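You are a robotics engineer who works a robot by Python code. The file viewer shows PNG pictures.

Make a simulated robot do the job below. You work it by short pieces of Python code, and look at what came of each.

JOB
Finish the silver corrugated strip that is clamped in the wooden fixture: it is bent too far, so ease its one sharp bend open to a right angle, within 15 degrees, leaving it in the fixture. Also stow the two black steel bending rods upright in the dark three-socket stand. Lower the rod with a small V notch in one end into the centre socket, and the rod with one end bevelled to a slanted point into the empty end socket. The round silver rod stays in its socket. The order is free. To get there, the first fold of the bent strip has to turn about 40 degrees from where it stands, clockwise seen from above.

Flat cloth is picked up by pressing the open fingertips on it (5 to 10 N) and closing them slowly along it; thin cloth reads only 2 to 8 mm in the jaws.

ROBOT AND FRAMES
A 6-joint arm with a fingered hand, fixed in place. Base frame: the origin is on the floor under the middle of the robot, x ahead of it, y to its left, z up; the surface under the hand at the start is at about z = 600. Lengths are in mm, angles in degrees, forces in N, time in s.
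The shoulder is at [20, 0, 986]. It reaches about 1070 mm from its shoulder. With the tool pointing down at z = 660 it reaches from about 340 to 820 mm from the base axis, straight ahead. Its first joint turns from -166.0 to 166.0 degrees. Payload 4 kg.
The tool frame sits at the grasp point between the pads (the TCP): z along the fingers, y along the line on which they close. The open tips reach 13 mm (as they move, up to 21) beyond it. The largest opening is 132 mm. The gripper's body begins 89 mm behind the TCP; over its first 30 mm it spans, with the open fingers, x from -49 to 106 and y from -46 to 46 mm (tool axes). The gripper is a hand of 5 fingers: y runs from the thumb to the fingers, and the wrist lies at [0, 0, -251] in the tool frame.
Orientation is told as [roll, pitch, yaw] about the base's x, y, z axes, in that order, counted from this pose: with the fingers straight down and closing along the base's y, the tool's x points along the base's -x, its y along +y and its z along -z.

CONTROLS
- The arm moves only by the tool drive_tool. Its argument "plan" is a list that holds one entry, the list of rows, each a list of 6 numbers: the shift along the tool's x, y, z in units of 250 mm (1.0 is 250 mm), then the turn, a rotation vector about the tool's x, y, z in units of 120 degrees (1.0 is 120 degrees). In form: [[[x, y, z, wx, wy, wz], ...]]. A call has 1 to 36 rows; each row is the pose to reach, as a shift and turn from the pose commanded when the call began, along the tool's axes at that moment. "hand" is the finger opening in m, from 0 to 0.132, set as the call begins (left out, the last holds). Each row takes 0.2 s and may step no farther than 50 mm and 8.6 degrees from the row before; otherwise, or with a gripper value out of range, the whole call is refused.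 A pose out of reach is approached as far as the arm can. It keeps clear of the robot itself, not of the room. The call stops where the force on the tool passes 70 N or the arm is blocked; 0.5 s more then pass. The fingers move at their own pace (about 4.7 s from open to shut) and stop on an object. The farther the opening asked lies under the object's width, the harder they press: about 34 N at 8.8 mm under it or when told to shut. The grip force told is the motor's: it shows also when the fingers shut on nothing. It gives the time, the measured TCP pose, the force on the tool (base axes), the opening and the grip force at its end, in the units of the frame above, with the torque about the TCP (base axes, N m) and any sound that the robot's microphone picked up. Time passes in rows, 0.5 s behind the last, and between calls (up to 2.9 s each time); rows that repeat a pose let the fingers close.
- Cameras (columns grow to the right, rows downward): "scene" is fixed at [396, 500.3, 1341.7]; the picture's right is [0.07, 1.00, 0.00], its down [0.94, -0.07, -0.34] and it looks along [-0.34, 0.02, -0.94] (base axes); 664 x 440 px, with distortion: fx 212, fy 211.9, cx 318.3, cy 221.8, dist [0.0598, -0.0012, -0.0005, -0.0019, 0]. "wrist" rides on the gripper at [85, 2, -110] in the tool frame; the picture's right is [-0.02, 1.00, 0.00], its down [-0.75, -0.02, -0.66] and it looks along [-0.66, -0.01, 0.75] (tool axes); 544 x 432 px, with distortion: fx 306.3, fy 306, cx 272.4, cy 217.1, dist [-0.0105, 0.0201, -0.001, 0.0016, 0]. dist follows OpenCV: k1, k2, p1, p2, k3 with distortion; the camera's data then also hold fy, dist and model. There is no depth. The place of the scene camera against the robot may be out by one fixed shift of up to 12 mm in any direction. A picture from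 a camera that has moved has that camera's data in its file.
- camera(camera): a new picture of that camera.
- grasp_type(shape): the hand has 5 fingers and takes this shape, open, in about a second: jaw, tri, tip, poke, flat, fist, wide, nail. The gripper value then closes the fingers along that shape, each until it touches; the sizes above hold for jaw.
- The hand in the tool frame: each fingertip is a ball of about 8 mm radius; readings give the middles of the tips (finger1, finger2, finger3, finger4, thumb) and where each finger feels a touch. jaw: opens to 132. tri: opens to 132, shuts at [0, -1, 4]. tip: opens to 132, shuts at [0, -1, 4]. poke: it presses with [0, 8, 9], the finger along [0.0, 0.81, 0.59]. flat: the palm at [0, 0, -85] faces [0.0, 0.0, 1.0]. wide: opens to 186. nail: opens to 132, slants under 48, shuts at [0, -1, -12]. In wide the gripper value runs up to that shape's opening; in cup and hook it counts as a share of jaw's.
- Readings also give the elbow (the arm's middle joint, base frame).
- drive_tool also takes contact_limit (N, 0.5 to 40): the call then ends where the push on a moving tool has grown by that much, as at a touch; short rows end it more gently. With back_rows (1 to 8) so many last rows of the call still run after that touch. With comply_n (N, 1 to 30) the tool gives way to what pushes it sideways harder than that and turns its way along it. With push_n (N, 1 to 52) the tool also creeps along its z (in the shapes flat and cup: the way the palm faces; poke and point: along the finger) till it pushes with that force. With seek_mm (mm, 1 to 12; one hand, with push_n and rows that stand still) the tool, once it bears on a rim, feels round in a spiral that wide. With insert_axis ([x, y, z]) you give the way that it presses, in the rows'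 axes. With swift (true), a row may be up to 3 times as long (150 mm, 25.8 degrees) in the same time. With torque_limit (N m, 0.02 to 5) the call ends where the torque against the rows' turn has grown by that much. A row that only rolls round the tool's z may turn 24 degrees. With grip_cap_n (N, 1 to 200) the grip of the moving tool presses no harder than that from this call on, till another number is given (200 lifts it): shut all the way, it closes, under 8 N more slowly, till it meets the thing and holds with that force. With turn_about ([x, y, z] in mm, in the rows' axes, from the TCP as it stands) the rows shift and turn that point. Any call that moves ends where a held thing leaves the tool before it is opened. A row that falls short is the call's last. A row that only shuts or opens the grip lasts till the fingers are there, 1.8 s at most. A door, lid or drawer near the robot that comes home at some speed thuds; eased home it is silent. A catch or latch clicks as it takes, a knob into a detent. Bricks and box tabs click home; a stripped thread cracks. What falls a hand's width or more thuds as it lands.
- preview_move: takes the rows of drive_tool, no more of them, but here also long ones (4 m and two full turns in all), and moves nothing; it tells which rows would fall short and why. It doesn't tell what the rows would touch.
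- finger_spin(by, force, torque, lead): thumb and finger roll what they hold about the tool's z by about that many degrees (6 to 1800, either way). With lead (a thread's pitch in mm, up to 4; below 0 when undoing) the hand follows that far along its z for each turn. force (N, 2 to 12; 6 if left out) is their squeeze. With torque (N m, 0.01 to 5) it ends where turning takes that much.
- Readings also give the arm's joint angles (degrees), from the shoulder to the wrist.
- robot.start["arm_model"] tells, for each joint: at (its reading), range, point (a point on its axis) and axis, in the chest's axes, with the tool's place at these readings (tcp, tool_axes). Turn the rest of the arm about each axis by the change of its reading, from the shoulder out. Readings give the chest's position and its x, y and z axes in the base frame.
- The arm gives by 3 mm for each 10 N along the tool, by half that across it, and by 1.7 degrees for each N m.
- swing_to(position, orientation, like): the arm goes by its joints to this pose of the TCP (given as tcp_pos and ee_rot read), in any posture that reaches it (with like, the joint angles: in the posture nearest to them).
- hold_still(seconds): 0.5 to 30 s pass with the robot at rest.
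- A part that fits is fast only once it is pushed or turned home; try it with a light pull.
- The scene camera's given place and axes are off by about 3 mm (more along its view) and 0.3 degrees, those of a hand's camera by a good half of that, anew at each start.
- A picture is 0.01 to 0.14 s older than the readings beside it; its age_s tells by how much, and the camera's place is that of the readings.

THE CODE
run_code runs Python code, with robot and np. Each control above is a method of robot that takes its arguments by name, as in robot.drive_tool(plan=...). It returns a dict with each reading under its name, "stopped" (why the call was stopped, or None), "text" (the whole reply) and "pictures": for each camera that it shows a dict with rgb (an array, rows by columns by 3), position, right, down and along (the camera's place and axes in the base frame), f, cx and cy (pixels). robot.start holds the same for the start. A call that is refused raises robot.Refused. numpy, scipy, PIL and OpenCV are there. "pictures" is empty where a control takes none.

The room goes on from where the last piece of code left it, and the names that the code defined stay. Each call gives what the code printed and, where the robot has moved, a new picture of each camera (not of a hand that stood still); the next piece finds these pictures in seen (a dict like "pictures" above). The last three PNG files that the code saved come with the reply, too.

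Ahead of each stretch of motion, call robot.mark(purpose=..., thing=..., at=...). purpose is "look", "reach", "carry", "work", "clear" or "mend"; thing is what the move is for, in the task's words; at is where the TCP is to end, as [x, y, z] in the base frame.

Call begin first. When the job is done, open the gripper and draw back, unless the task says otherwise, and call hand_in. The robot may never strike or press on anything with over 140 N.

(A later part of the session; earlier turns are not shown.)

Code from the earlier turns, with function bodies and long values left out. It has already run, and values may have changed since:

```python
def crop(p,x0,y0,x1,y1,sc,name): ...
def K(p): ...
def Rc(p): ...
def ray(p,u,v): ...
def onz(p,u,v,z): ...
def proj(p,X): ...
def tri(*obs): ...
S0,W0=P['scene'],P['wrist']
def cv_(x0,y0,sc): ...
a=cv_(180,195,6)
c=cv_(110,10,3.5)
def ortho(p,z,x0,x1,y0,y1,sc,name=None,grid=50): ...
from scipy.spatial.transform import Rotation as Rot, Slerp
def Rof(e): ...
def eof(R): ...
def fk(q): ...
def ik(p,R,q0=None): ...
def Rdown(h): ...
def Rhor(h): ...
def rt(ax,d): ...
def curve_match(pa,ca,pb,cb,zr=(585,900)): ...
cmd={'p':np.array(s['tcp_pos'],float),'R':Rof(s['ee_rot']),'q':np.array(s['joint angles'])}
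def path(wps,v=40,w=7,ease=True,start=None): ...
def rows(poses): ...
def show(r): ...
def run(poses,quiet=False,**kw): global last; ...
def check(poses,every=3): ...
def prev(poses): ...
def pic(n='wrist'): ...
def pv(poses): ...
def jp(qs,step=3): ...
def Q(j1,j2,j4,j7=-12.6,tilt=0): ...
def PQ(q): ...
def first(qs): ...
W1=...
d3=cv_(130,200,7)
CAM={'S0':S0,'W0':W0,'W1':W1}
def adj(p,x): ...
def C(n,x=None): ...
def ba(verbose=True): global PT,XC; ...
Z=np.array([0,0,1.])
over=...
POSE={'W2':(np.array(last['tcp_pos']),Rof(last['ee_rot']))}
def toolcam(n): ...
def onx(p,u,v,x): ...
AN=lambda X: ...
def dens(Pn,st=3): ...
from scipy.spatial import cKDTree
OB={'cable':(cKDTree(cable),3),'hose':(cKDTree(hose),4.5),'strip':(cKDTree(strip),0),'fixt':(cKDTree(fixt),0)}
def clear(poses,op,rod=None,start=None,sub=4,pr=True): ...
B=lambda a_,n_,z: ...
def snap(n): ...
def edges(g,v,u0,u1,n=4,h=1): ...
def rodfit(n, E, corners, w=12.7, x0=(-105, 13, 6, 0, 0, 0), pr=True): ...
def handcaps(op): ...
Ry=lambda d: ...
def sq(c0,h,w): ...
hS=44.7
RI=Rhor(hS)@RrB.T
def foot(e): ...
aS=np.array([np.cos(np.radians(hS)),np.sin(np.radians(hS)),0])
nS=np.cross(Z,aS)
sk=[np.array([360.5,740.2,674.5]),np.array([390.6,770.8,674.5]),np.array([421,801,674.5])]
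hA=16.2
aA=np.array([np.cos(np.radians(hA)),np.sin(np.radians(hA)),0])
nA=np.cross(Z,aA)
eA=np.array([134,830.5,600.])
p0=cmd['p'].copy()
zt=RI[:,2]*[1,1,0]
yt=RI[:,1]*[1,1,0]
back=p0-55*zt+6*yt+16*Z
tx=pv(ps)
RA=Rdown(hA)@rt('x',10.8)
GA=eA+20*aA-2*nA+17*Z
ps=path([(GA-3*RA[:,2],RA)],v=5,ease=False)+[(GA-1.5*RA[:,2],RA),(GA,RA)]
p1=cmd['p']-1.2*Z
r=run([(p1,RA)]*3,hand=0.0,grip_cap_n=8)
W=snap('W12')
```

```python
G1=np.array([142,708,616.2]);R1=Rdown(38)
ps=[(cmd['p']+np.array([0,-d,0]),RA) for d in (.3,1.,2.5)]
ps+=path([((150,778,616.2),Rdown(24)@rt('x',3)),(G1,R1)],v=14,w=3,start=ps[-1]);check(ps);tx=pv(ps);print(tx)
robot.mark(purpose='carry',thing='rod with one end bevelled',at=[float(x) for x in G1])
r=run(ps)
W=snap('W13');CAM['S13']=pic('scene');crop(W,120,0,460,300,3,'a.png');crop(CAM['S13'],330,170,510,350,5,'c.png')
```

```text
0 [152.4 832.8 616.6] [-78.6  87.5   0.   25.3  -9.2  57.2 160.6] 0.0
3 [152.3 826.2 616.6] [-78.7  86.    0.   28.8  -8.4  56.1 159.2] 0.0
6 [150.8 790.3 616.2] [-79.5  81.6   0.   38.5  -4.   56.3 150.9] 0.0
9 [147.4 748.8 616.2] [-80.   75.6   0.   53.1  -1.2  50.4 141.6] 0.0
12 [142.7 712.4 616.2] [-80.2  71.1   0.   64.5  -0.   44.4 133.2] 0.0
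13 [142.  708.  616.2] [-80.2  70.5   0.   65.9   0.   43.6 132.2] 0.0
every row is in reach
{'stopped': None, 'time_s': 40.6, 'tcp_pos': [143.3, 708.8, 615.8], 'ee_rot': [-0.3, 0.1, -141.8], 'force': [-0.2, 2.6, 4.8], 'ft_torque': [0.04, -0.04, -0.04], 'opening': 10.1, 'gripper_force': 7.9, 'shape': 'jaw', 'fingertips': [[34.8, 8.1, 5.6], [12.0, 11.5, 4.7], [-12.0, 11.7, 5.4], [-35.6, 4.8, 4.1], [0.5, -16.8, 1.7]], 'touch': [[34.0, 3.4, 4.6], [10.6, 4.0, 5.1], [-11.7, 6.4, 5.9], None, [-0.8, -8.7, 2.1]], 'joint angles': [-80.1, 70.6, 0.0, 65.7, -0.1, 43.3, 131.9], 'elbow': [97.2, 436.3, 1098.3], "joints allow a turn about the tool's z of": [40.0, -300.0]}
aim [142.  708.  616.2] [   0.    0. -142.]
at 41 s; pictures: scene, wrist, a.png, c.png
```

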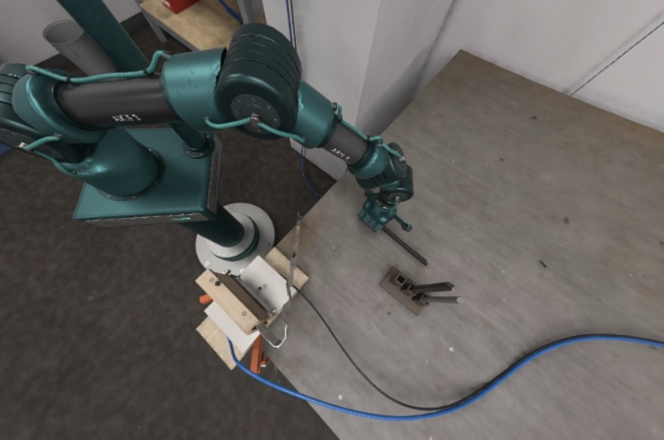

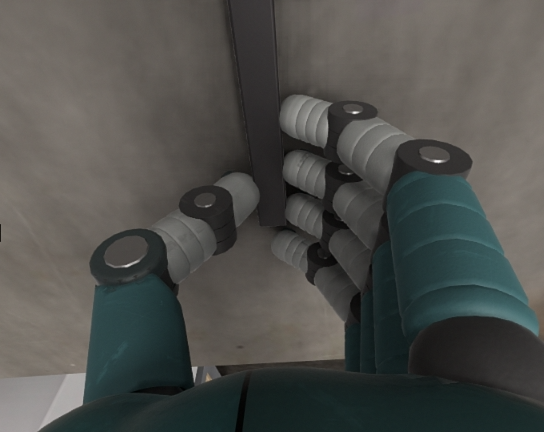

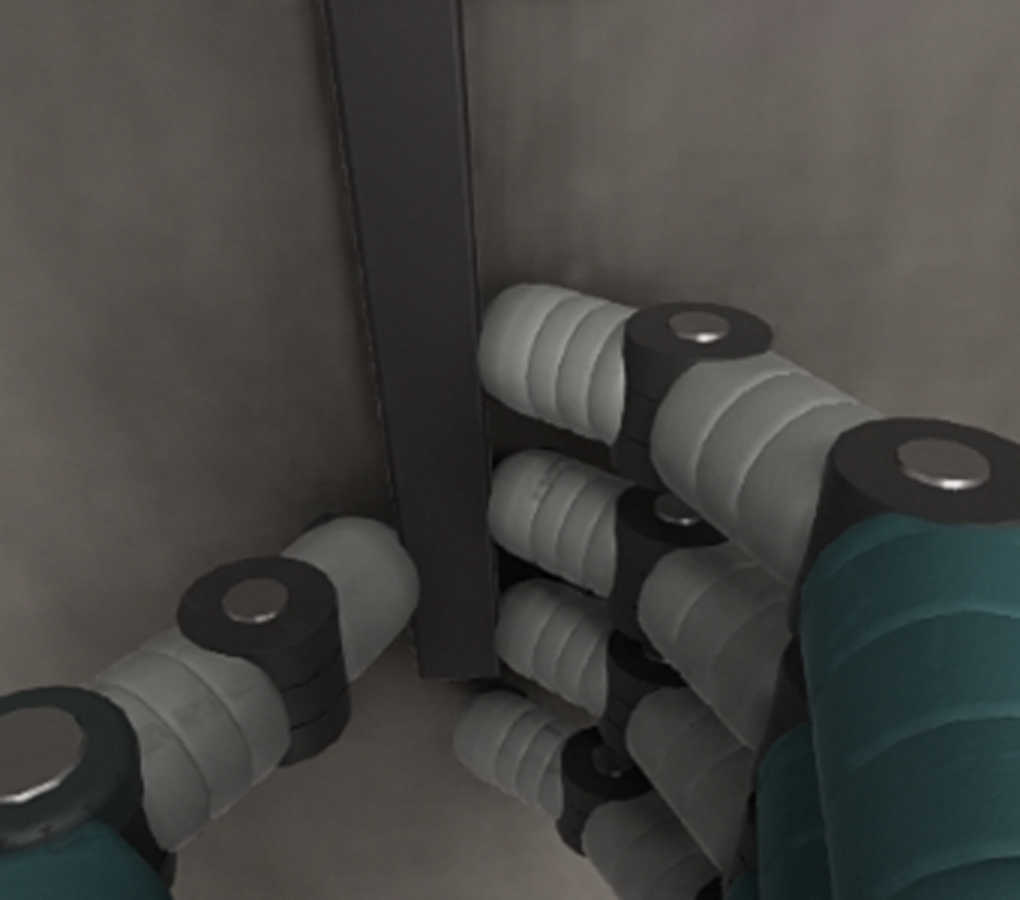

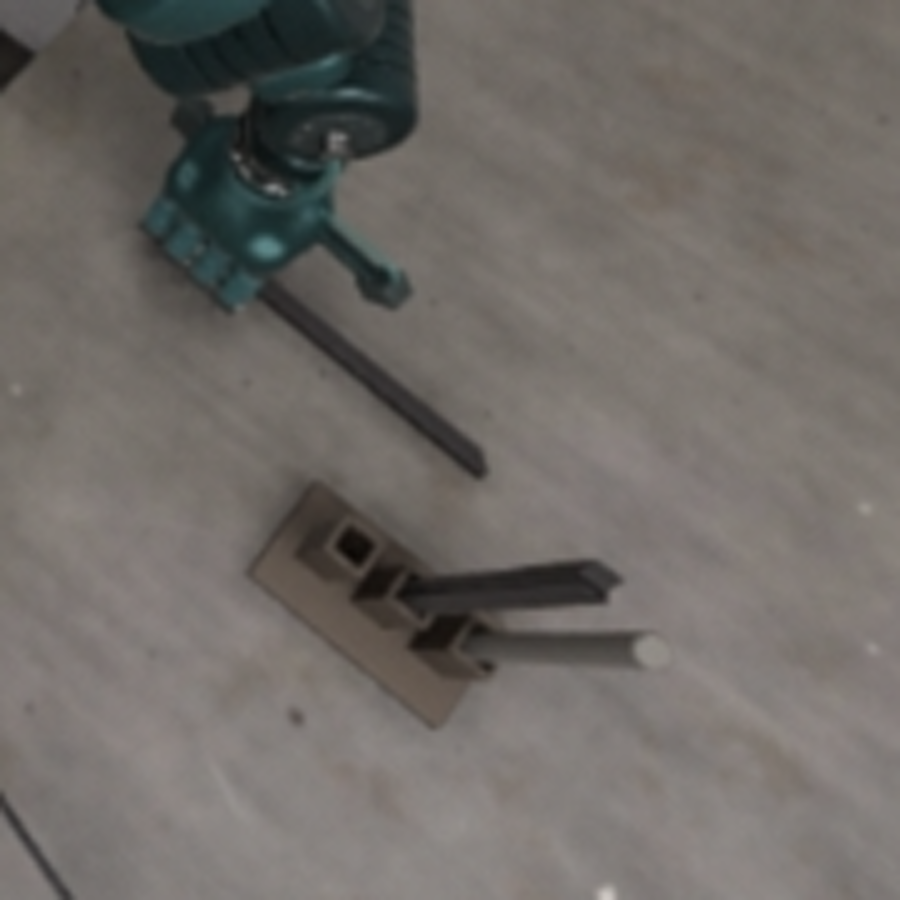

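```python
m3=cv_(120,0,3)
A0=(onz(W,*m3(417,679),613)+onz(W,*m3(499,676),613))/2;A1=(onz(W,*m3(321,0),613)+onz(W,*m3(463,0),613))/2
aA=(A1-A0)/np.linalg.norm(A1-A0);hA=np.degrees(np.arctan2(aA[1],aA[0]));nA=np.cross(Z,aA);print(A0,A1,hA)
RG=Rdown(hA)@rt('x',-1);G2=A0+112*aA-.5*nA;G2[2]=613;print(G2,ik(G2,RG,cmd['q']))
robot.mark(purpose='reach',thing='rod with one end bevelled',at=[float(x) for x in G2])
r=run([(cmd['p'],cmd['R'])],hand=0.03)
ps=path([(G2-70*aA+6*Z,RG),(G2+5*Z,RG)],v=24,w=3);tx=pv(ps+[(G2,RG)]);print(tx)
if tx.startswith('every') and r['opening']>24:
    r=run(ps)
    r=run(path([(G2,RG)],v=1.7,ease=False),contact_limit=3)
W=snap('W14');crop(W,120,0,460,360,3,'a.png')
```

```text
[129.5 697.2 613. ] [197.9 757.5 613. ] 41.379658240644616
[213.9 770.9 613. ] (array([-76.3,  85.5,   0. ,  29.9,   2. ,  65.2, 123.2]), 2.8046643352046273e-13)
{'stopped': None, 'time_s': 42.5, 'tcp_pos': [143.3, 708.7, 615.8], 'ee_rot': [-0.2, 0.0, -141.8], 'force': [0.0, 0.0, -0.3], 'mean force': [0.45, -0.01, 0.53], 'ft_torque': [0.04, 0.05, 0.0], 'opening': 30.8, 'gripper_force': 0.0, 'shape': 'jaw', 'fingertips': [[34.6, 22.8, 6.5], [11.9, 22.3, 4.6], [-11.7, 23.3, 6.4], [-35.0, 22.0, 4.5], [-0.6, -25.5, 3.5]], 'joint angles': [-80.1, 70.7, 0.0, 65.6, -0.1, 43.6, 131.9], 'elbow': [97.2, 436.3, 1098.3], "joints allow a turn about the tool's z of": [40.0, -300.0]}
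aim [142.  708.  616.2] [   0.    0. -142.]
every row is in reach
{'stopped': None, 'time_s': 44.3, 'tcp_pos': [214.0, 773.1, 619.4], 'ee_rot': [0.9, -0.1, -138.3], 'force': [-0.6, 0.0, 0.6], 'ft_torque': [0.01, -0.02, 0.0], 'opening': 30.1, 'gripper_force': 0.0, 'shape': 'jaw', 'fingertips': [[34.6, 22.8, 6.5], [11.9, 22.3, 4.6], [-11.7, 23.3, 6.4], [-34.5, 22.5, 4.5], [-0.6, -25.5, 3.5]], 'joint angles': [-76.3, 86.0, 0.0, 27.8, 1.6, 66.9, 123.2], 'elbow': [127.5, 445.0, 978.1], "joints allow a turn about the tool's z of": [50.0, -290.0]}
aim [213.9 770.9 618. ] [   1.     0.  -138.6]
{'stopped': "stopped in row 3: the force on the tool changed by as much as was asked; the commanded pose now lies on the row's line, as far along as the tool got", 'time_s': 45.6, 'tcp_pos': [214.8, 771.4, 614.5], 'ee_rot': [0.8, 0.0, -138.3], 'force': [-0.6, 0.2, 0.3], 'ft_torque': [0.01, -0.02, 0.02], 'opening': 30.1, 'gripper_force': 0.1, 'shape': 'jaw', 'fingertips': [[34.6, 22.8, 6.5], [11.9, 22.3, 4.6], [-11.7, 23.3, 6.4], [-34.5, 22.5, 4.5], [0.2, -24.7, 2.9]], 'touch': [None, None, None, None, [3.3, -27.8, 14.7]], 'joint angles': [-76.3, 86.3, 0.0, 27.8, 1.6, 66.5, 123.2], 'elbow': [126.3, 442.5, 976.1], "joints allow a turn about the tool's z of": [50.0, -290.0], 'stopped in row 3': "the force on the tool changed by as much as was asked; the commanded pose now lies on the row's line, as far along as the tool got"}
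aim [213.9 770.9 613. ] [   1.     0.  -138.6]
at 46 s; pictures: scene, wrist, a.png
```

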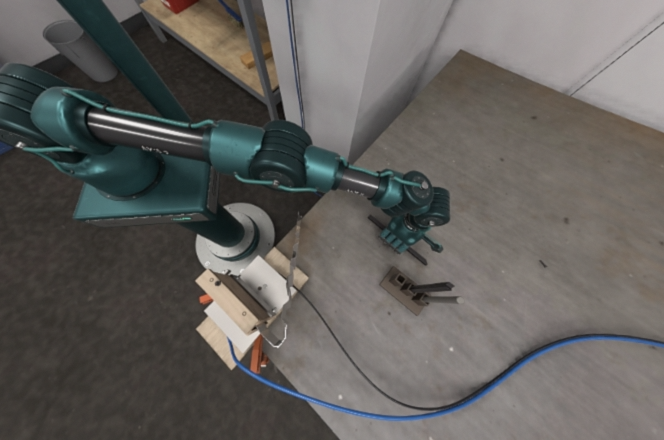

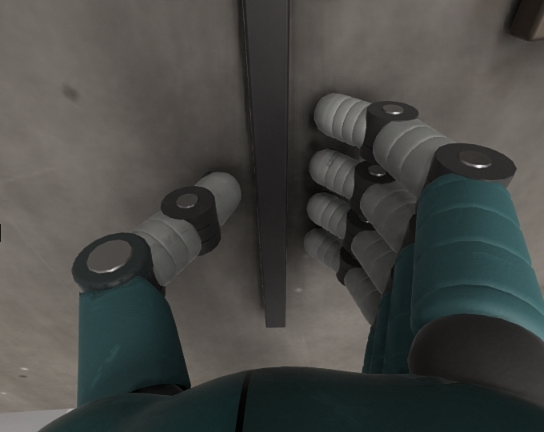

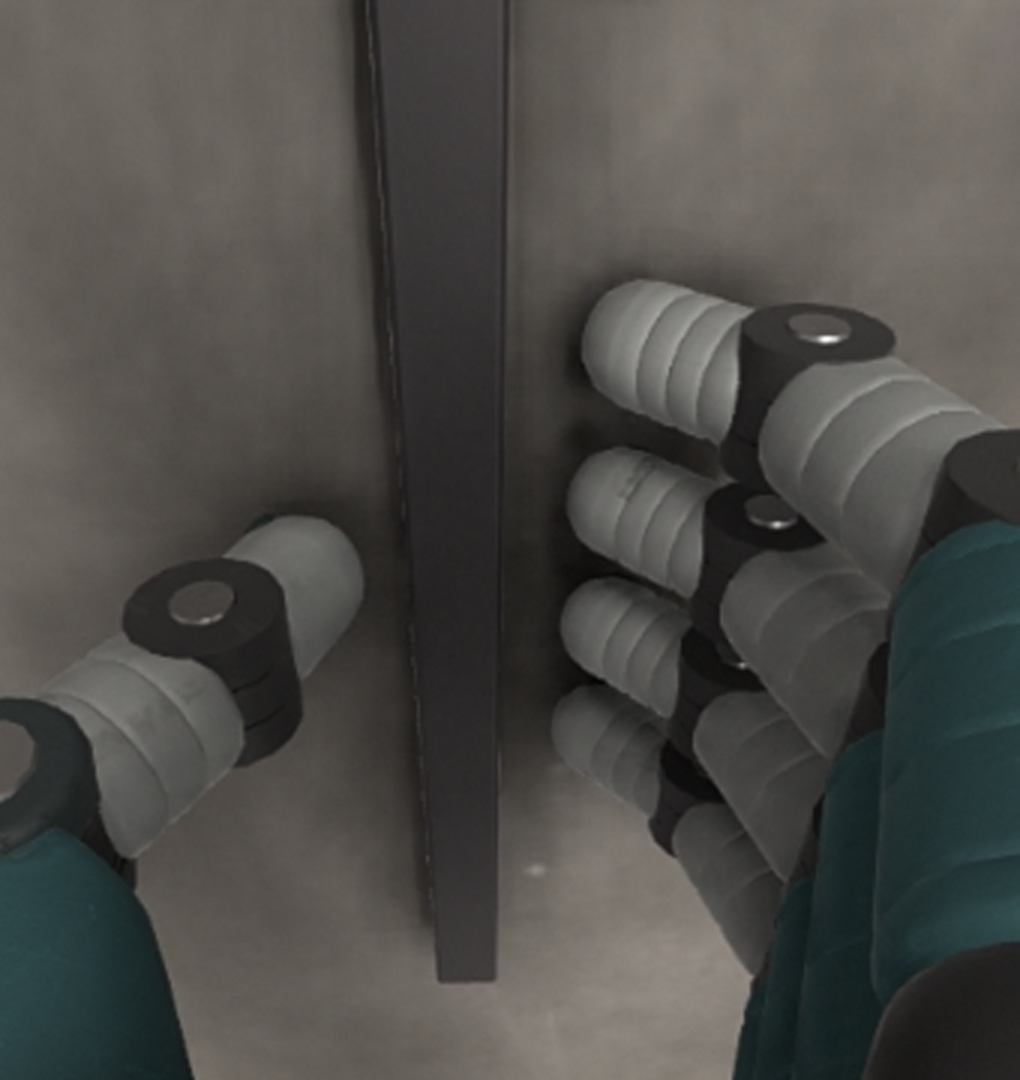

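```python
p14,R14=POSE['W14'];Eend=(onz(W,*m3(439,982),613)+onz(W,*m3(496,981),613))/2;print('end in tool',R14.T@(Eend-p14))
r=run([(cmd['p'],RG)]*1,hand=0.0,grip_cap_n=200)
if r['gripper_force']<28: r=last=robot.hold_still(seconds=1.0);show(r)
if r['gripper_force']>28 and sum(t is not None for t in r.get('touch',[]))>=4:
    robot.mark(purpose='carry',thing='rod with one end bevelled',at=[357,737,724])
    r=run(path([(cmd['p']+np.array([0,-10,32]),RG@rt('y',3))],v=13,ease=False))
W=snap('W15');crop(W,120,0,460,360,3,'a.png');crop(W,245,280,310,340,12,'b.png')
g=CAM['W15']['rgb'].astype(float).mean(2);g3=CAM['W14']['rgb'].astype(float).mean(2)
for v in (5,40,80,150,270,295,315): print(v,edges(g,v,225,310),'|',edges(g3,v,225,310))
```

```text
end in tool [-113.9   -1.8    1.5]
{'stopped': None, 'time_s': 46.2, 'tcp_pos': [213.8, 771.6, 615.3], 'ee_rot': [1.1, 0.3, -139.1], 'force': [0.1, 0.0, 1.0], 'ft_torque': [0.05, 0.05, 0.01], 'opening': 18.2, 'gripper_force': 0.1, 'shape': 'jaw', 'fingertips': [[35.0, 16.7, 5.9], [11.8, 17.5, 5.7], [-11.3, 15.5, 6.4], [-35.0, 17.3, 4.8], [0.2, -20.3, 2.4]], 'touch': [None, None, None, None, [-2.6, -24.3, 15.9]], 'joint angles': [-76.5, 85.7, 0.0, 29.0, 2.6, 65.7, 123.0], 'elbow': [125.1, 445.0, 978.8], "joints allow a turn about the tool's z of": [50.0, -290.0]}
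aim [214.8 771.4 614.5] [   1.     0.  -138.6]
{'stopped': None, 'time_s': 47.4, 'tcp_pos': [213.8, 771.5, 614.9], 'ee_rot': [1.1, 0.2, -139.0], 'force': [-0.3, 1.2, 0.4], 'mean force': [0.37, 0.23, 1.58], 'ft_torque': [-0.02, -0.05, 0.01], 'opening': 8.0, 'gripper_force': 34.1, 'shape': 'jaw', 'fingertips': [[35.3, 9.6, 6.2], [11.8, 9.4, 5.4], [-11.9, 10.4, 6.4], [-34.6, 11.1, 6.3], [-0.4, -15.9, 2.0]], 'touch': [[34.5, 4.2, 4.0], [11.0, 5.5, 5.2], [-11.5, 4.5, 4.8], [-34.8, 4.7, 4.4], [0.5, -9.3, 3.3]], 'joint angles': [-76.5, 85.8, 0.0, 28.8, 2.8, 65.9, 122.9], 'elbow': [126.4, 444.9, 974.8]}
{'stopped': None, 'time_s': 48.6, 'tcp_pos': [213.7, 760.5, 647.8], 'ee_rot': [1.0, 2.9, -139.0], 'force': [-0.4, -0.1, -4.1], 'ft_torque': [-0.02, -0.01, 0.02], 'opening': 8.1, 'gripper_force': 33.9, 'shape': 'jaw', 'fingertips': [[35.3, 9.6, 6.2], [11.8, 9.4, 5.4], [-11.9, 10.4, 6.4], [-35.9, 11.1, 5.4], [-0.4, -15.9, 2.0]], 'touch': [[34.7, 4.5, 4.6], [10.5, 5.0, 4.9], [-11.3, 5.4, 5.3], [-35.1, 5.1, 5.3], [-0.1, -9.0, 2.7]], 'joint angles': [-77.0, 76.9, 0.0, 44.4, 4.6, 56.9, 122.0], 'elbow': [124.2, 441.0, 1048.8], "joints allow a turn about the tool's z of": [50.0, -290.0]}
aim [214.8 761.4 646.5] [   1.     3.  -138.6]
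5 [(240.63, -9), (243.17, 13), (284.15, -11), (286.46, 26)] | [(237.01, -11), (245.3, 12), (287.12, -13), (289.11, 13)]
40 [(243.23, -11), (245.61, 11), (284.01, -9), (286.25, 31)] | [(237.87, -12), (247.89, 9), (287.03, -11), (289.03, 16)]
80 [(246.01, -15), (248.31, 8), (284.46, -6), (286.09, 27)] | [(242.17, -9), (246.99, 9), (250.09, 9), (288.51, 15)]
150 [(251.33, -13), (253.55, 6), (285.76, 16), (307.16, 9)] | [(247.92, -5), (252.99, -5), (286.11, -7), (287.76, 6)]
270 [(246.3, -2), (260.86, -22), (285.32, 34), (287.77, -2)] | [(256.83, -4), (259.68, 3), (262.93, 2), (285.69, 13)]
295 [(236.93, 1), (262.69, -32), (264.9, 5), (285.27, 29)] | [(258.38, -6), (261.98, 2), (265.0, 3), (285.39, 15)]
315 [(264.16, -26), (285.27, 29), (296.5, -2), (307.17, 1)] | [(258.11, -2), (264.26, -15), (285.08, 19), (307.33, 1)]
at 49 s; pictures: scene, wrist, a.png, b.png
```

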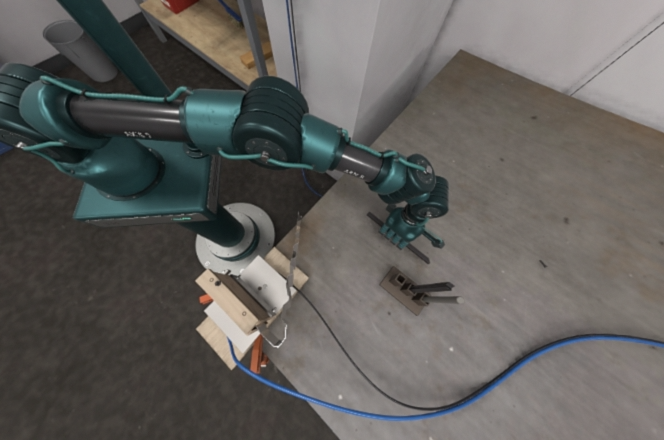

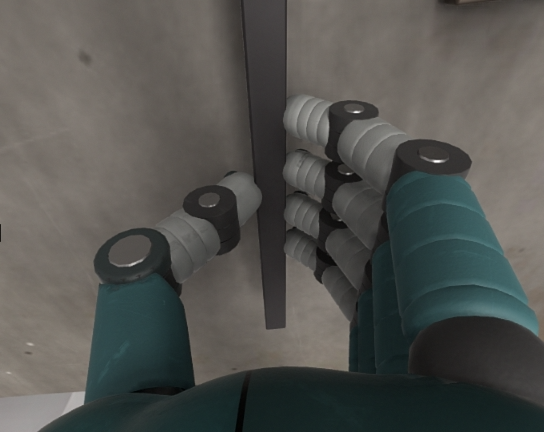

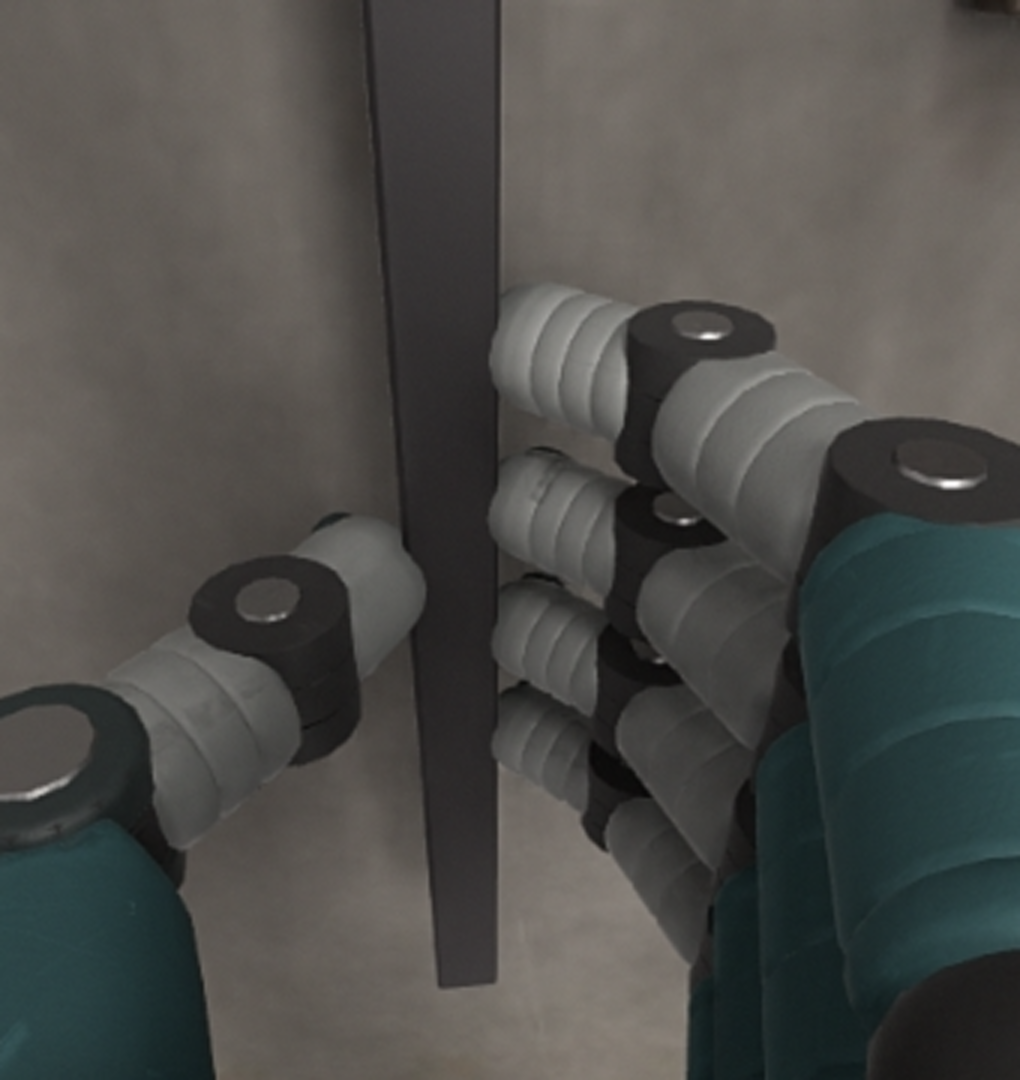

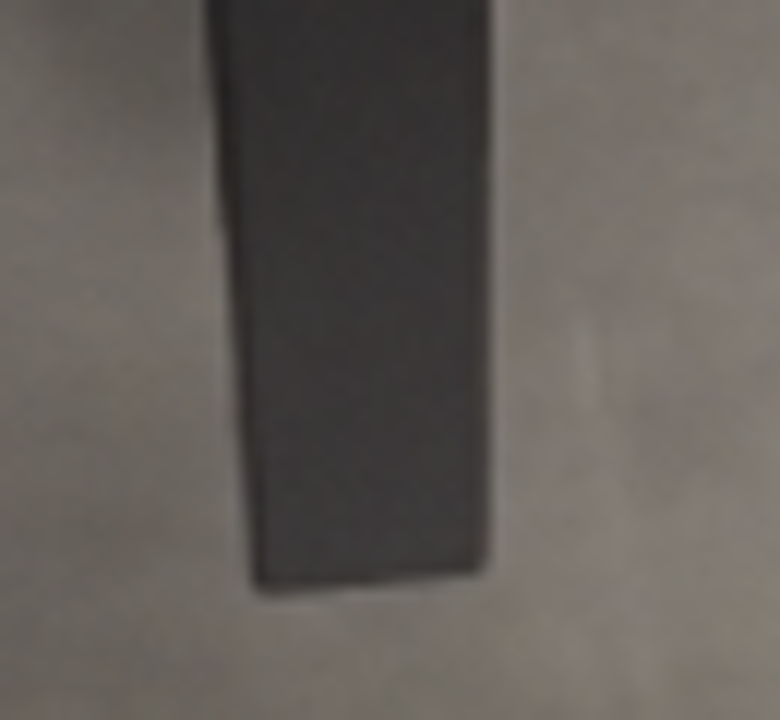

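```python
n12=cv_(245,280,12);T=toolcam('W15')
c1,c2=onx(T,*n12(256,597),-113.3),onx(T,*n12(489,574),-113.3);print(c1,c2,onz(T,(243.17+286.46)/2,5,1.2))
eAh=np.array([-113.3,-2.3,6.8]);RrA=Rot.from_euler('xyz',[6,-0.3,-0.3],degrees=True).as_matrix()
OB['strip2']=(cKDTree(np.vstack([dens([(360,432,845-d),(250,440,800-d),(110,448,700-d)],6) for d in range(0,71,10)])),0)
RI=Rhor(hS)@RrA.T;pI=sk[0]+14*Z-RI@eAh;print(pI)
ps=path([((222,745,715),Rdown(41)@rt('y',25)),((262,725,790),Rdown(40)@rt('y',62)),((325,722,815),Rdown(39)@rt('y',87)),(pI+6*Z-5*aS,RI),(pI,RI)],v=28,w=6.5)
_=clear(ps,10,rod=(-114,135));tx=pv(ps);print(tx)
if tx.startswith('every') and _.min()>10:
    r=run(ps);print('foot',foot(eAh))
    W=snap('W16');CAM['S16']=pic('scene');over(W,[sk[0]],'b.png',7,(205,260,345,385),sq(sk[0],hS,25.7)+sq(foot(eAh),hS,13));crop(W,205,260,345,385,7,'a.png');crop(CAM['S16'],330,190,510,350,5,'c.png')
```

```text
[-113.3   -7.1   -0.6] [-113.3    6.3    0.8] [71.9 -1.7  1.2]
[356.5 733.3 801.7]
[215.  759.7 653.8] {'cable': 289, 'hose': 368, 'strip': 291, 'fixt': 367, 'round': 100, 'stand': 73, 'rodB': 93, 'strip2': 230} arm axis 200 [-77.4  74.3   0.   49.6   6.1  52.3 121.1] 0
[215.7 756.4 667.8] {'cable': 287, 'hose': 367, 'strip': 285, 'fixt': 362, 'round': 98, 'stand': 76, 'rodB': 89, 'strip2': 228} arm axis 217 [-78.4  70.3   0.   57.2   8.6  45.2 120.5] 0
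[217.7 751.7 687.7] {'cable': 285, 'hose': 367, 'strip': 277, 'fixt': 356, 'round': 96, 'stand': 80, 'rodB': 84, 'strip2': 226} arm axis 242 [-79.7  65.5   0.   66.2  12.1  35.6 120.4] 0
[220.4 747.3 706. ] {'cable': 283, 'hose': 369, 'strip': 272, 'fixt': 351, 'round': 94, 'stand': 89, 'rodB': 79, 'strip2': 223} arm axis 266 [-81.1  61.9   0.   73.5  15.5  26.9 120.8] 0
[223.6 743.1 722.2] {'cable': 280, 'hose': 374, 'strip': 269, 'fixt': 347, 'round': 93, 'stand': 99, 'rodB': 75, 'strip2': 214} arm axis 288 [-82.5  59.3   0.   79.4  19.1  18.7 121.8] 0
[228.  739.  737.2] {'cable': 277, 'hose': 381, 'strip': 265, 'fixt': 343, 'round': 92, 'stand': 107, 'rodB': 71, 'strip2': 205} arm axis 282 [-83.9  57.4   0.   84.5  22.9  11.  123.2] 0
[233.6 734.9 751.2] {'cable': 273, 'hose': 388, 'strip': 258, 'fixt': 337, 'round': 92, 'stand': 116, 'rodB': 67, 'strip2': 197} arm axis 272 [-85.2  56.2   0.   88.7  26.9   3.5 125.2] 0
[240.4 731.2 763.9] {'cable': 269, 'hose': 394, 'strip': 251, 'fixt': 330, 'round': 92, 'stand': 124, 'rodB': 63, 'strip2': 189} arm axis 261 [-86.4  55.7   0.   92.2  31.4  -3.5 127.6] 0
[248.2 728.1 775.4] {'cable': 264, 'hose': 391, 'strip': 245, 'fixt': 323, 'round': 93, 'stand': 127, 'rodB': 62, 'strip2': 181} arm axis 249 [-87.5  56.    0.   94.9  36.3 -10.2 130.6] 0
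[257.  725.8 785.5] {'cable': 258, 'hose': 387, 'strip': 239, 'fixt': 315, 'round': 97, 'stand': 124, 'rodB': 63, 'strip2': 169} arm axis 235 [-88.4  57.    0.   96.7  41.7 -16.3 134.2] 0
[267.  724.4 794. ] {'cable': 252, 'hose': 382, 'strip': 233, 'fixt': 308, 'round': 104, 'stand': 113, 'rodB': 68, 'strip2': 153} arm axis 220 [-89.   58.8   0.   97.6  47.7 -22.  138.3] 0
[278.6 723.5 801.6] {'cable': 245, 'hose': 372, 'strip': 228, 'fixt': 300, 'round': 112, 'stand': 96, 'rodB': 73, 'strip2': 136} arm axis 202 [-89.3  61.2   0.   97.7  54.1 -27.1 142.9] 0
[292.5 722.7 808.4] {'cable': 236, 'hose': 358, 'strip': 221, 'fixt': 291, 'round': 117, 'stand': 74, 'rodB': 73, 'strip2': 117} arm axis 184 [-89.   64.2   0.   96.8  61.  -31.8 147.7] 0
[310.5 722.1 813.7] {'cable': 224, 'hose': 340, 'strip': 208, 'fixt': 279, 'round': 111, 'stand': 51, 'rodB': 65, 'strip2': 97} arm axis 164 [-88.1  67.7   0.   94.7  67.9 -36.1 152.7] 0
[336.1 723.7 813.7] {'cable': 209, 'hose': 314, 'strip': 188, 'fixt': 264, 'round': 95, 'stand': 28, 'rodB': 48, 'strip2': 78} arm axis 146 [-86.   71.5   0.   91.   72.8 -39.9 155.8] 0
[352.1 729.3 808.3] {'cable': 202, 'hose': 299, 'strip': 178, 'fixt': 258, 'round': 80, 'stand': 15, 'rodB': 33, 'strip2': 75} arm axis 142 [-84.5  73.4   0.   87.7  72.9 -41.4 155.1] 0
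[356.5 733.3 801.7] {'cable': 199, 'hose': 295, 'strip': 177, 'fixt': 258, 'round': 74, 'stand': 7, 'rodB': 27, 'strip2': 75} arm axis 142 [-84.1  74.4   0.   86.1  72.1 -41.6 154. ] 0
every row is in reach
at 49 s; pictures: scene, wrist
```

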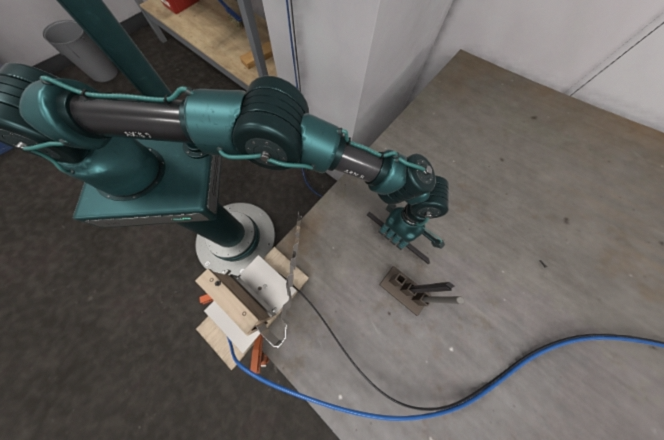

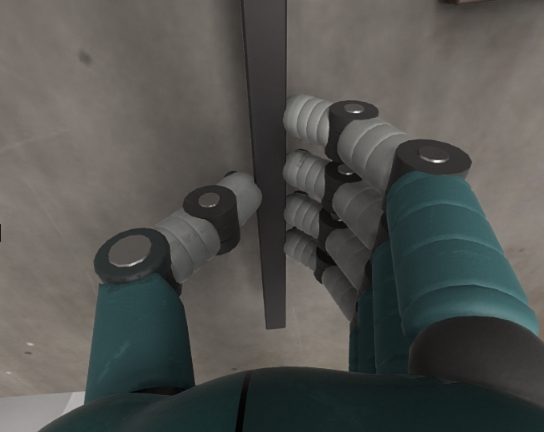

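```python
eAh=np.array([-113.3,-1.1,6.7]);RrA=Rot.from_euler('xyz',[6,-0.3,-0.4],degrees=True).as_matrix()
RI=Rhor(hS)@RrA.T;pI=sk[0]+14*Z-RI@eAh
ps=path([((222,745,715),Rdown(41)@rt('y',25)),((262,725,790),Rdown(40)@rt('y',62)),((325,722,815),Rdown(39)@rt('y',87)),(pI+6*Z-5*aS,RI),(pI,RI)],v=28,w=6.5)
r=run(ps);print('foot',foot(eAh))
W=snap('W16');CAM['S16']=pic('scene');over(W,[sk[0]],'b.png',7,(205,260,345,385),sq(sk[0],hS,25.7)+sq(foot(eAh),hS,13));crop(W,205,260,345,385,7,'a.png');crop(CAM['S16'],330,190,510,350,5,'c.png')
```

```text
{'stopped': None, 'time_s': 52.4, 'tcp_pos': [355.2, 735.2, 803.9], 'ee_rot': [-137.6, 89.7, 81.0], 'force': [0.1, 0.2, -3.9], 'ft_torque': [-0.01, -0.01, -0.03], 'opening': 8.4, 'gripper_force': 34.0, 'shape': 'jaw', 'fingertips': [[35.3, 9.6, 6.2], [11.8, 9.4, 5.4], [-11.9, 10.4, 6.4], [-35.9, 11.1, 5.4], [-0.4, -15.9, 2.0]], 'touch': [[34.3, 4.5, 5.1], [11.5, 5.0, 4.2], [-11.8, 5.0, 5.4], [-35.3, 4.2, 4.9], [-0.3, -9.3, 3.7]], 'joint angles': [-84.2, 74.3, 0.0, 85.7, 71.8, -41.1, 153.4], 'elbow': [66.5, 446.8, 1068.7], "joints allow a turn about the tool's z of": [10.0, -320.0]}
aim [356.  734.2 801.8] [-126.9   89.5   91.8]
foot [359.8 740.8 690.6]
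at 52 s; pictures: scene, wrist, b.png, a.png, c.png
```

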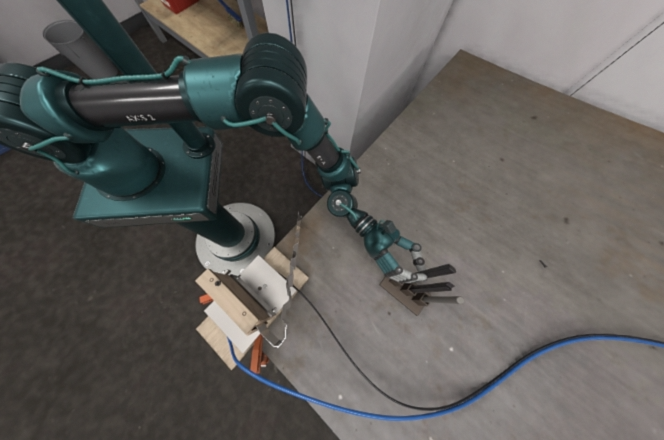

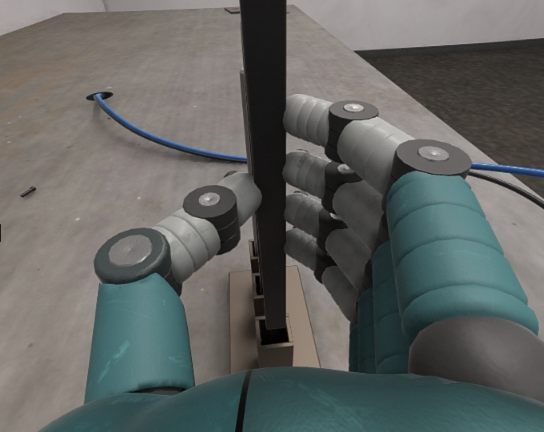

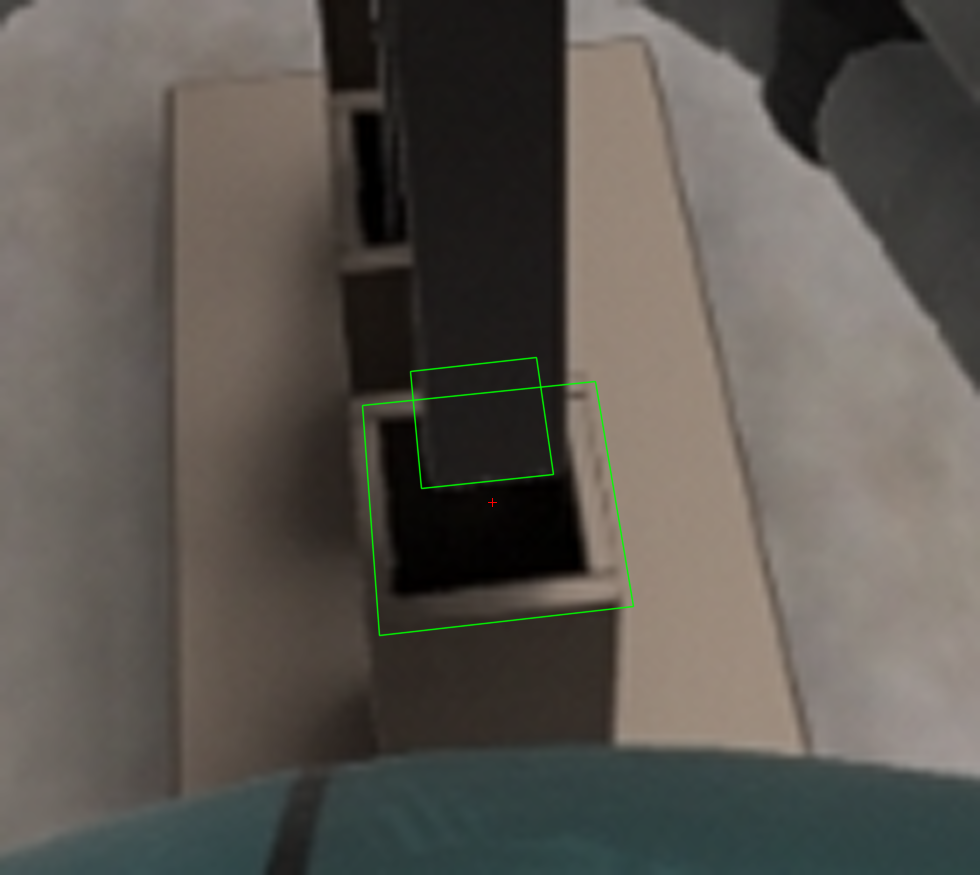

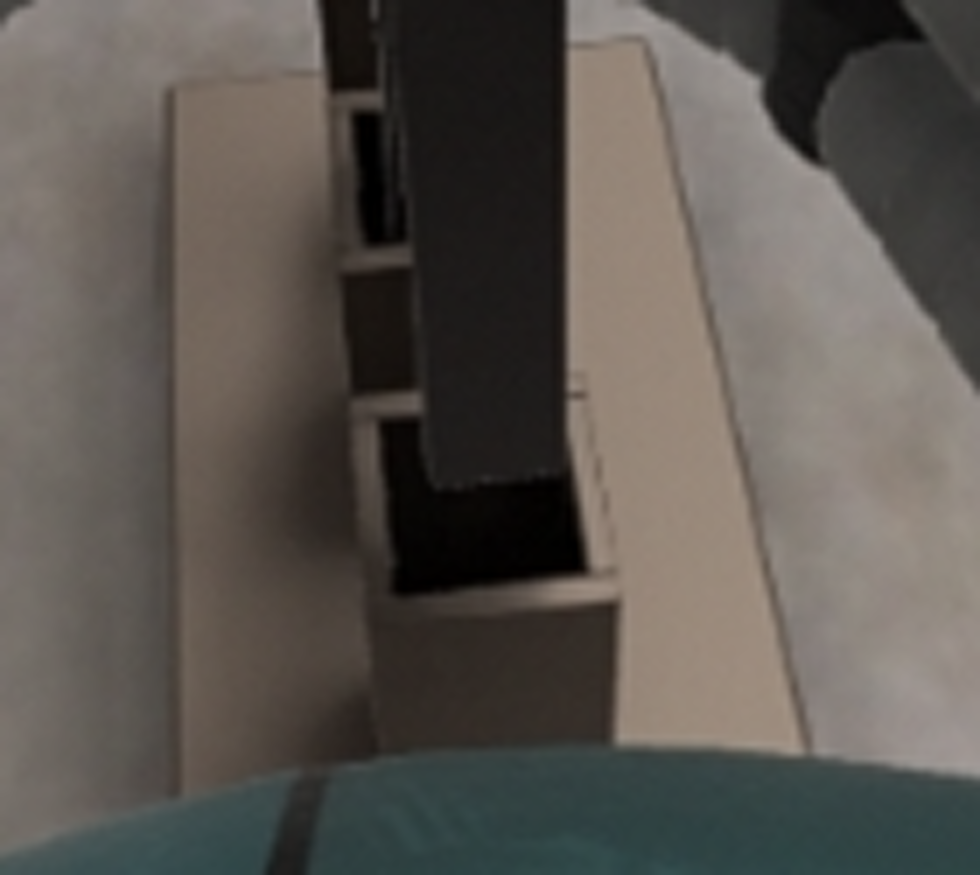

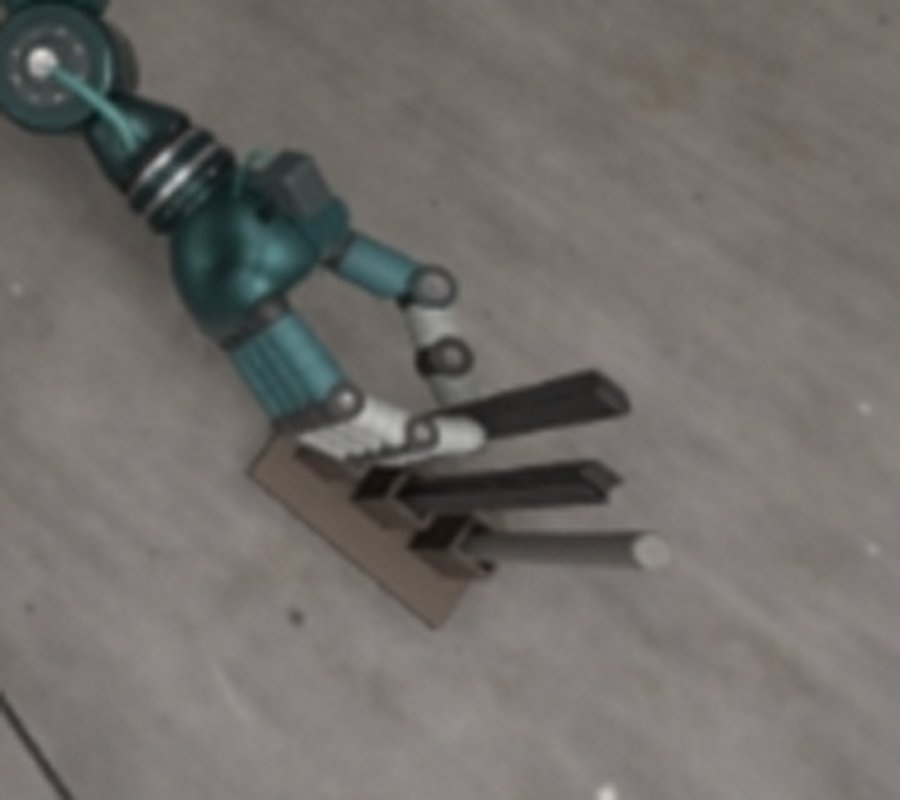

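```python
p1=cmd['p']+2.8*nS+.4*aS
r=run([(p1-z*Z,RI) for z in np.r_[1,np.arange(5,72,4.7),74,76.5,79,81.5]],contact_limit=4);print('foot',foot(eAh))
W=snap('W17');crop(W,160,150,380,380,4,'b.png')
```

```text
{'stopped': "stopped in row 20: the force on the tool changed by as much as was asked; the commanded pose now lies on the row's line, as far along as the tool got", 'time_s': 56.9, 'tcp_pos': [353.2, 737.0, 726.7], 'ee_rot': [-135.3, 89.7, 83.2], 'force': [-0.3, -0.7, -1.1], 'ft_torque': [-0.02, 0.01, -0.04], 'opening': 8.4, 'gripper_force': 33.9, 'shape': 'jaw', 'fingertips': [[35.3, 9.6, 6.2], [11.8, 9.4, 5.4], [-11.9, 10.4, 6.4], [-35.9, 11.1, 5.4], [-0.4, -15.9, 2.0]], 'touch': [[34.0, 3.7, 4.5], [10.8, 4.5, 3.6], [-12.3, 4.4, 4.8], [-35.3, 5.2, 4.5], [-0.3, -9.2, 3.7]], 'joint angles': [-84.4, 83.7, 0.0, 77.5, 72.9, -41.3, 155.0], 'elbow': [63.4, 454.4, 996.0], "joints allow a turn about the tool's z of": [10.0, -320.0], 'stopped in row 20': "the force on the tool changed by as much as was asked; the commanded pose now lies on the row's line, as far along as the tool got"}
aim [354.3 736.4 720.3] [-126.9   89.5   91.8]
foot [357.8 742.6 613.4]
at 57 s; pictures: scene, wrist, b.png
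```

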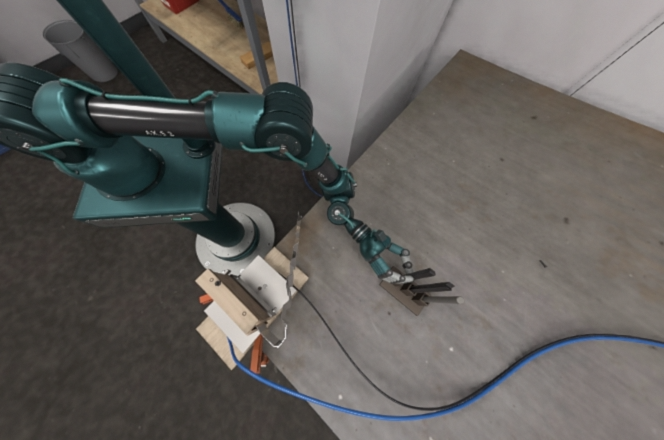

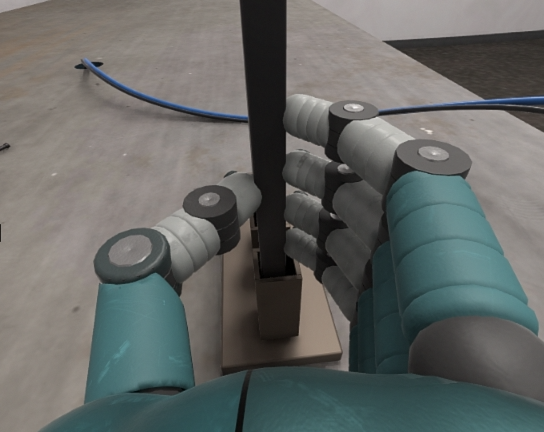

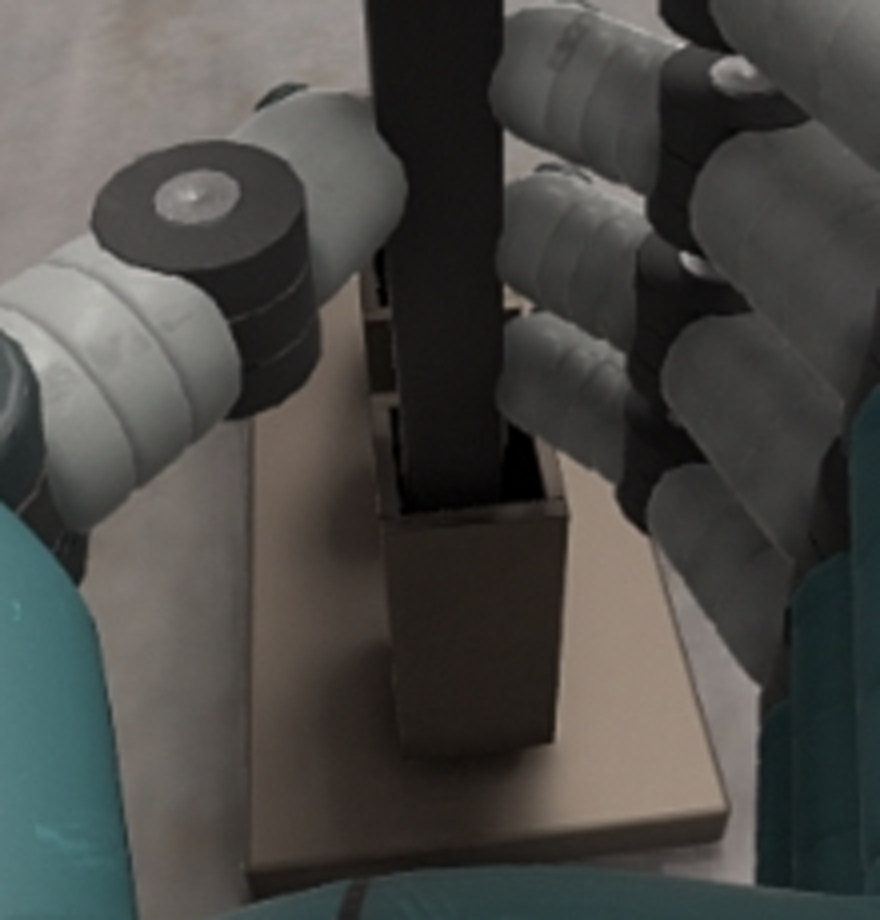

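```python
print(onz(C('W1'),*d3(445,288),790),onz(C('W1'),*d3(445,288),780))
for n,pa,pc in [('f2',(638,785),(563,1020)),('f3',(615,745),(545,1003)),('f4',(618,665),(545,957)),('f5',(660,620),(577,932))]:
    print(n,*tri((C('S0'),*a(*pa)),(C('W0'),*c(*pc))))
for pc in [(545,957),(577,932),(579,877),(551,852)]:
    print(pc,[(proj(C('W1'),onz(C('W0'),*c(*pc),z))[0]-[0,80]+.5)*6 for z in (850,840,830)],onz(C('W0'),*c(*pc),840))
crop(W1,0,80,150,260,6,'a.png');crop(W0,250,130,310,320,6,'b.png')
avg=dict(S0);avg['rgb']=np.mean([CAM[k]['rgb'].astype(float) for k in('S0','S6','S10','S13','S16')],0)
avg['rgb']=np.clip((avg['rgb']-50)*2,0,255).astype(np.uint8);crop(avg,245,200,325,360,7,'c.png')
```

```text
[465.7 424.3 790. ] [465.9 413.4 780. ]
f2 [443.6 424.8 848.8] [0.3, 0.3]
f3 [430.7 417.1 848.7] [0.2, 0.2]
f4 [405.6 417.7 843. ] [0.0, 0.0]
f5 [392.  431.9 840.5] [0.6, 0.6]
(545, 957) [array([ 483.4, 1212.1]), array([ 636.2, 1173.9]), array([ 774.8, 1139.4])] [409.7 417.5 840. ]
(577, 932) [array([ 324.4, 1113.8]), array([ 488.7, 1074.6]), array([ 637.1, 1039.2])] [392.8 431.4 840. ]
(579, 877) [array([ -21.5, 1036.2]), array([158.5, 996. ]), array([319.3, 959.9])] [358.  432.7 840. ]
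(551, 852) [array([-156.8, 1063.7]), array([  25.2, 1023.3]), array([187.1, 987.1])] [343.2 422.1 840. ]
at 57 s; pictures: a.png, b.png, c.png
```

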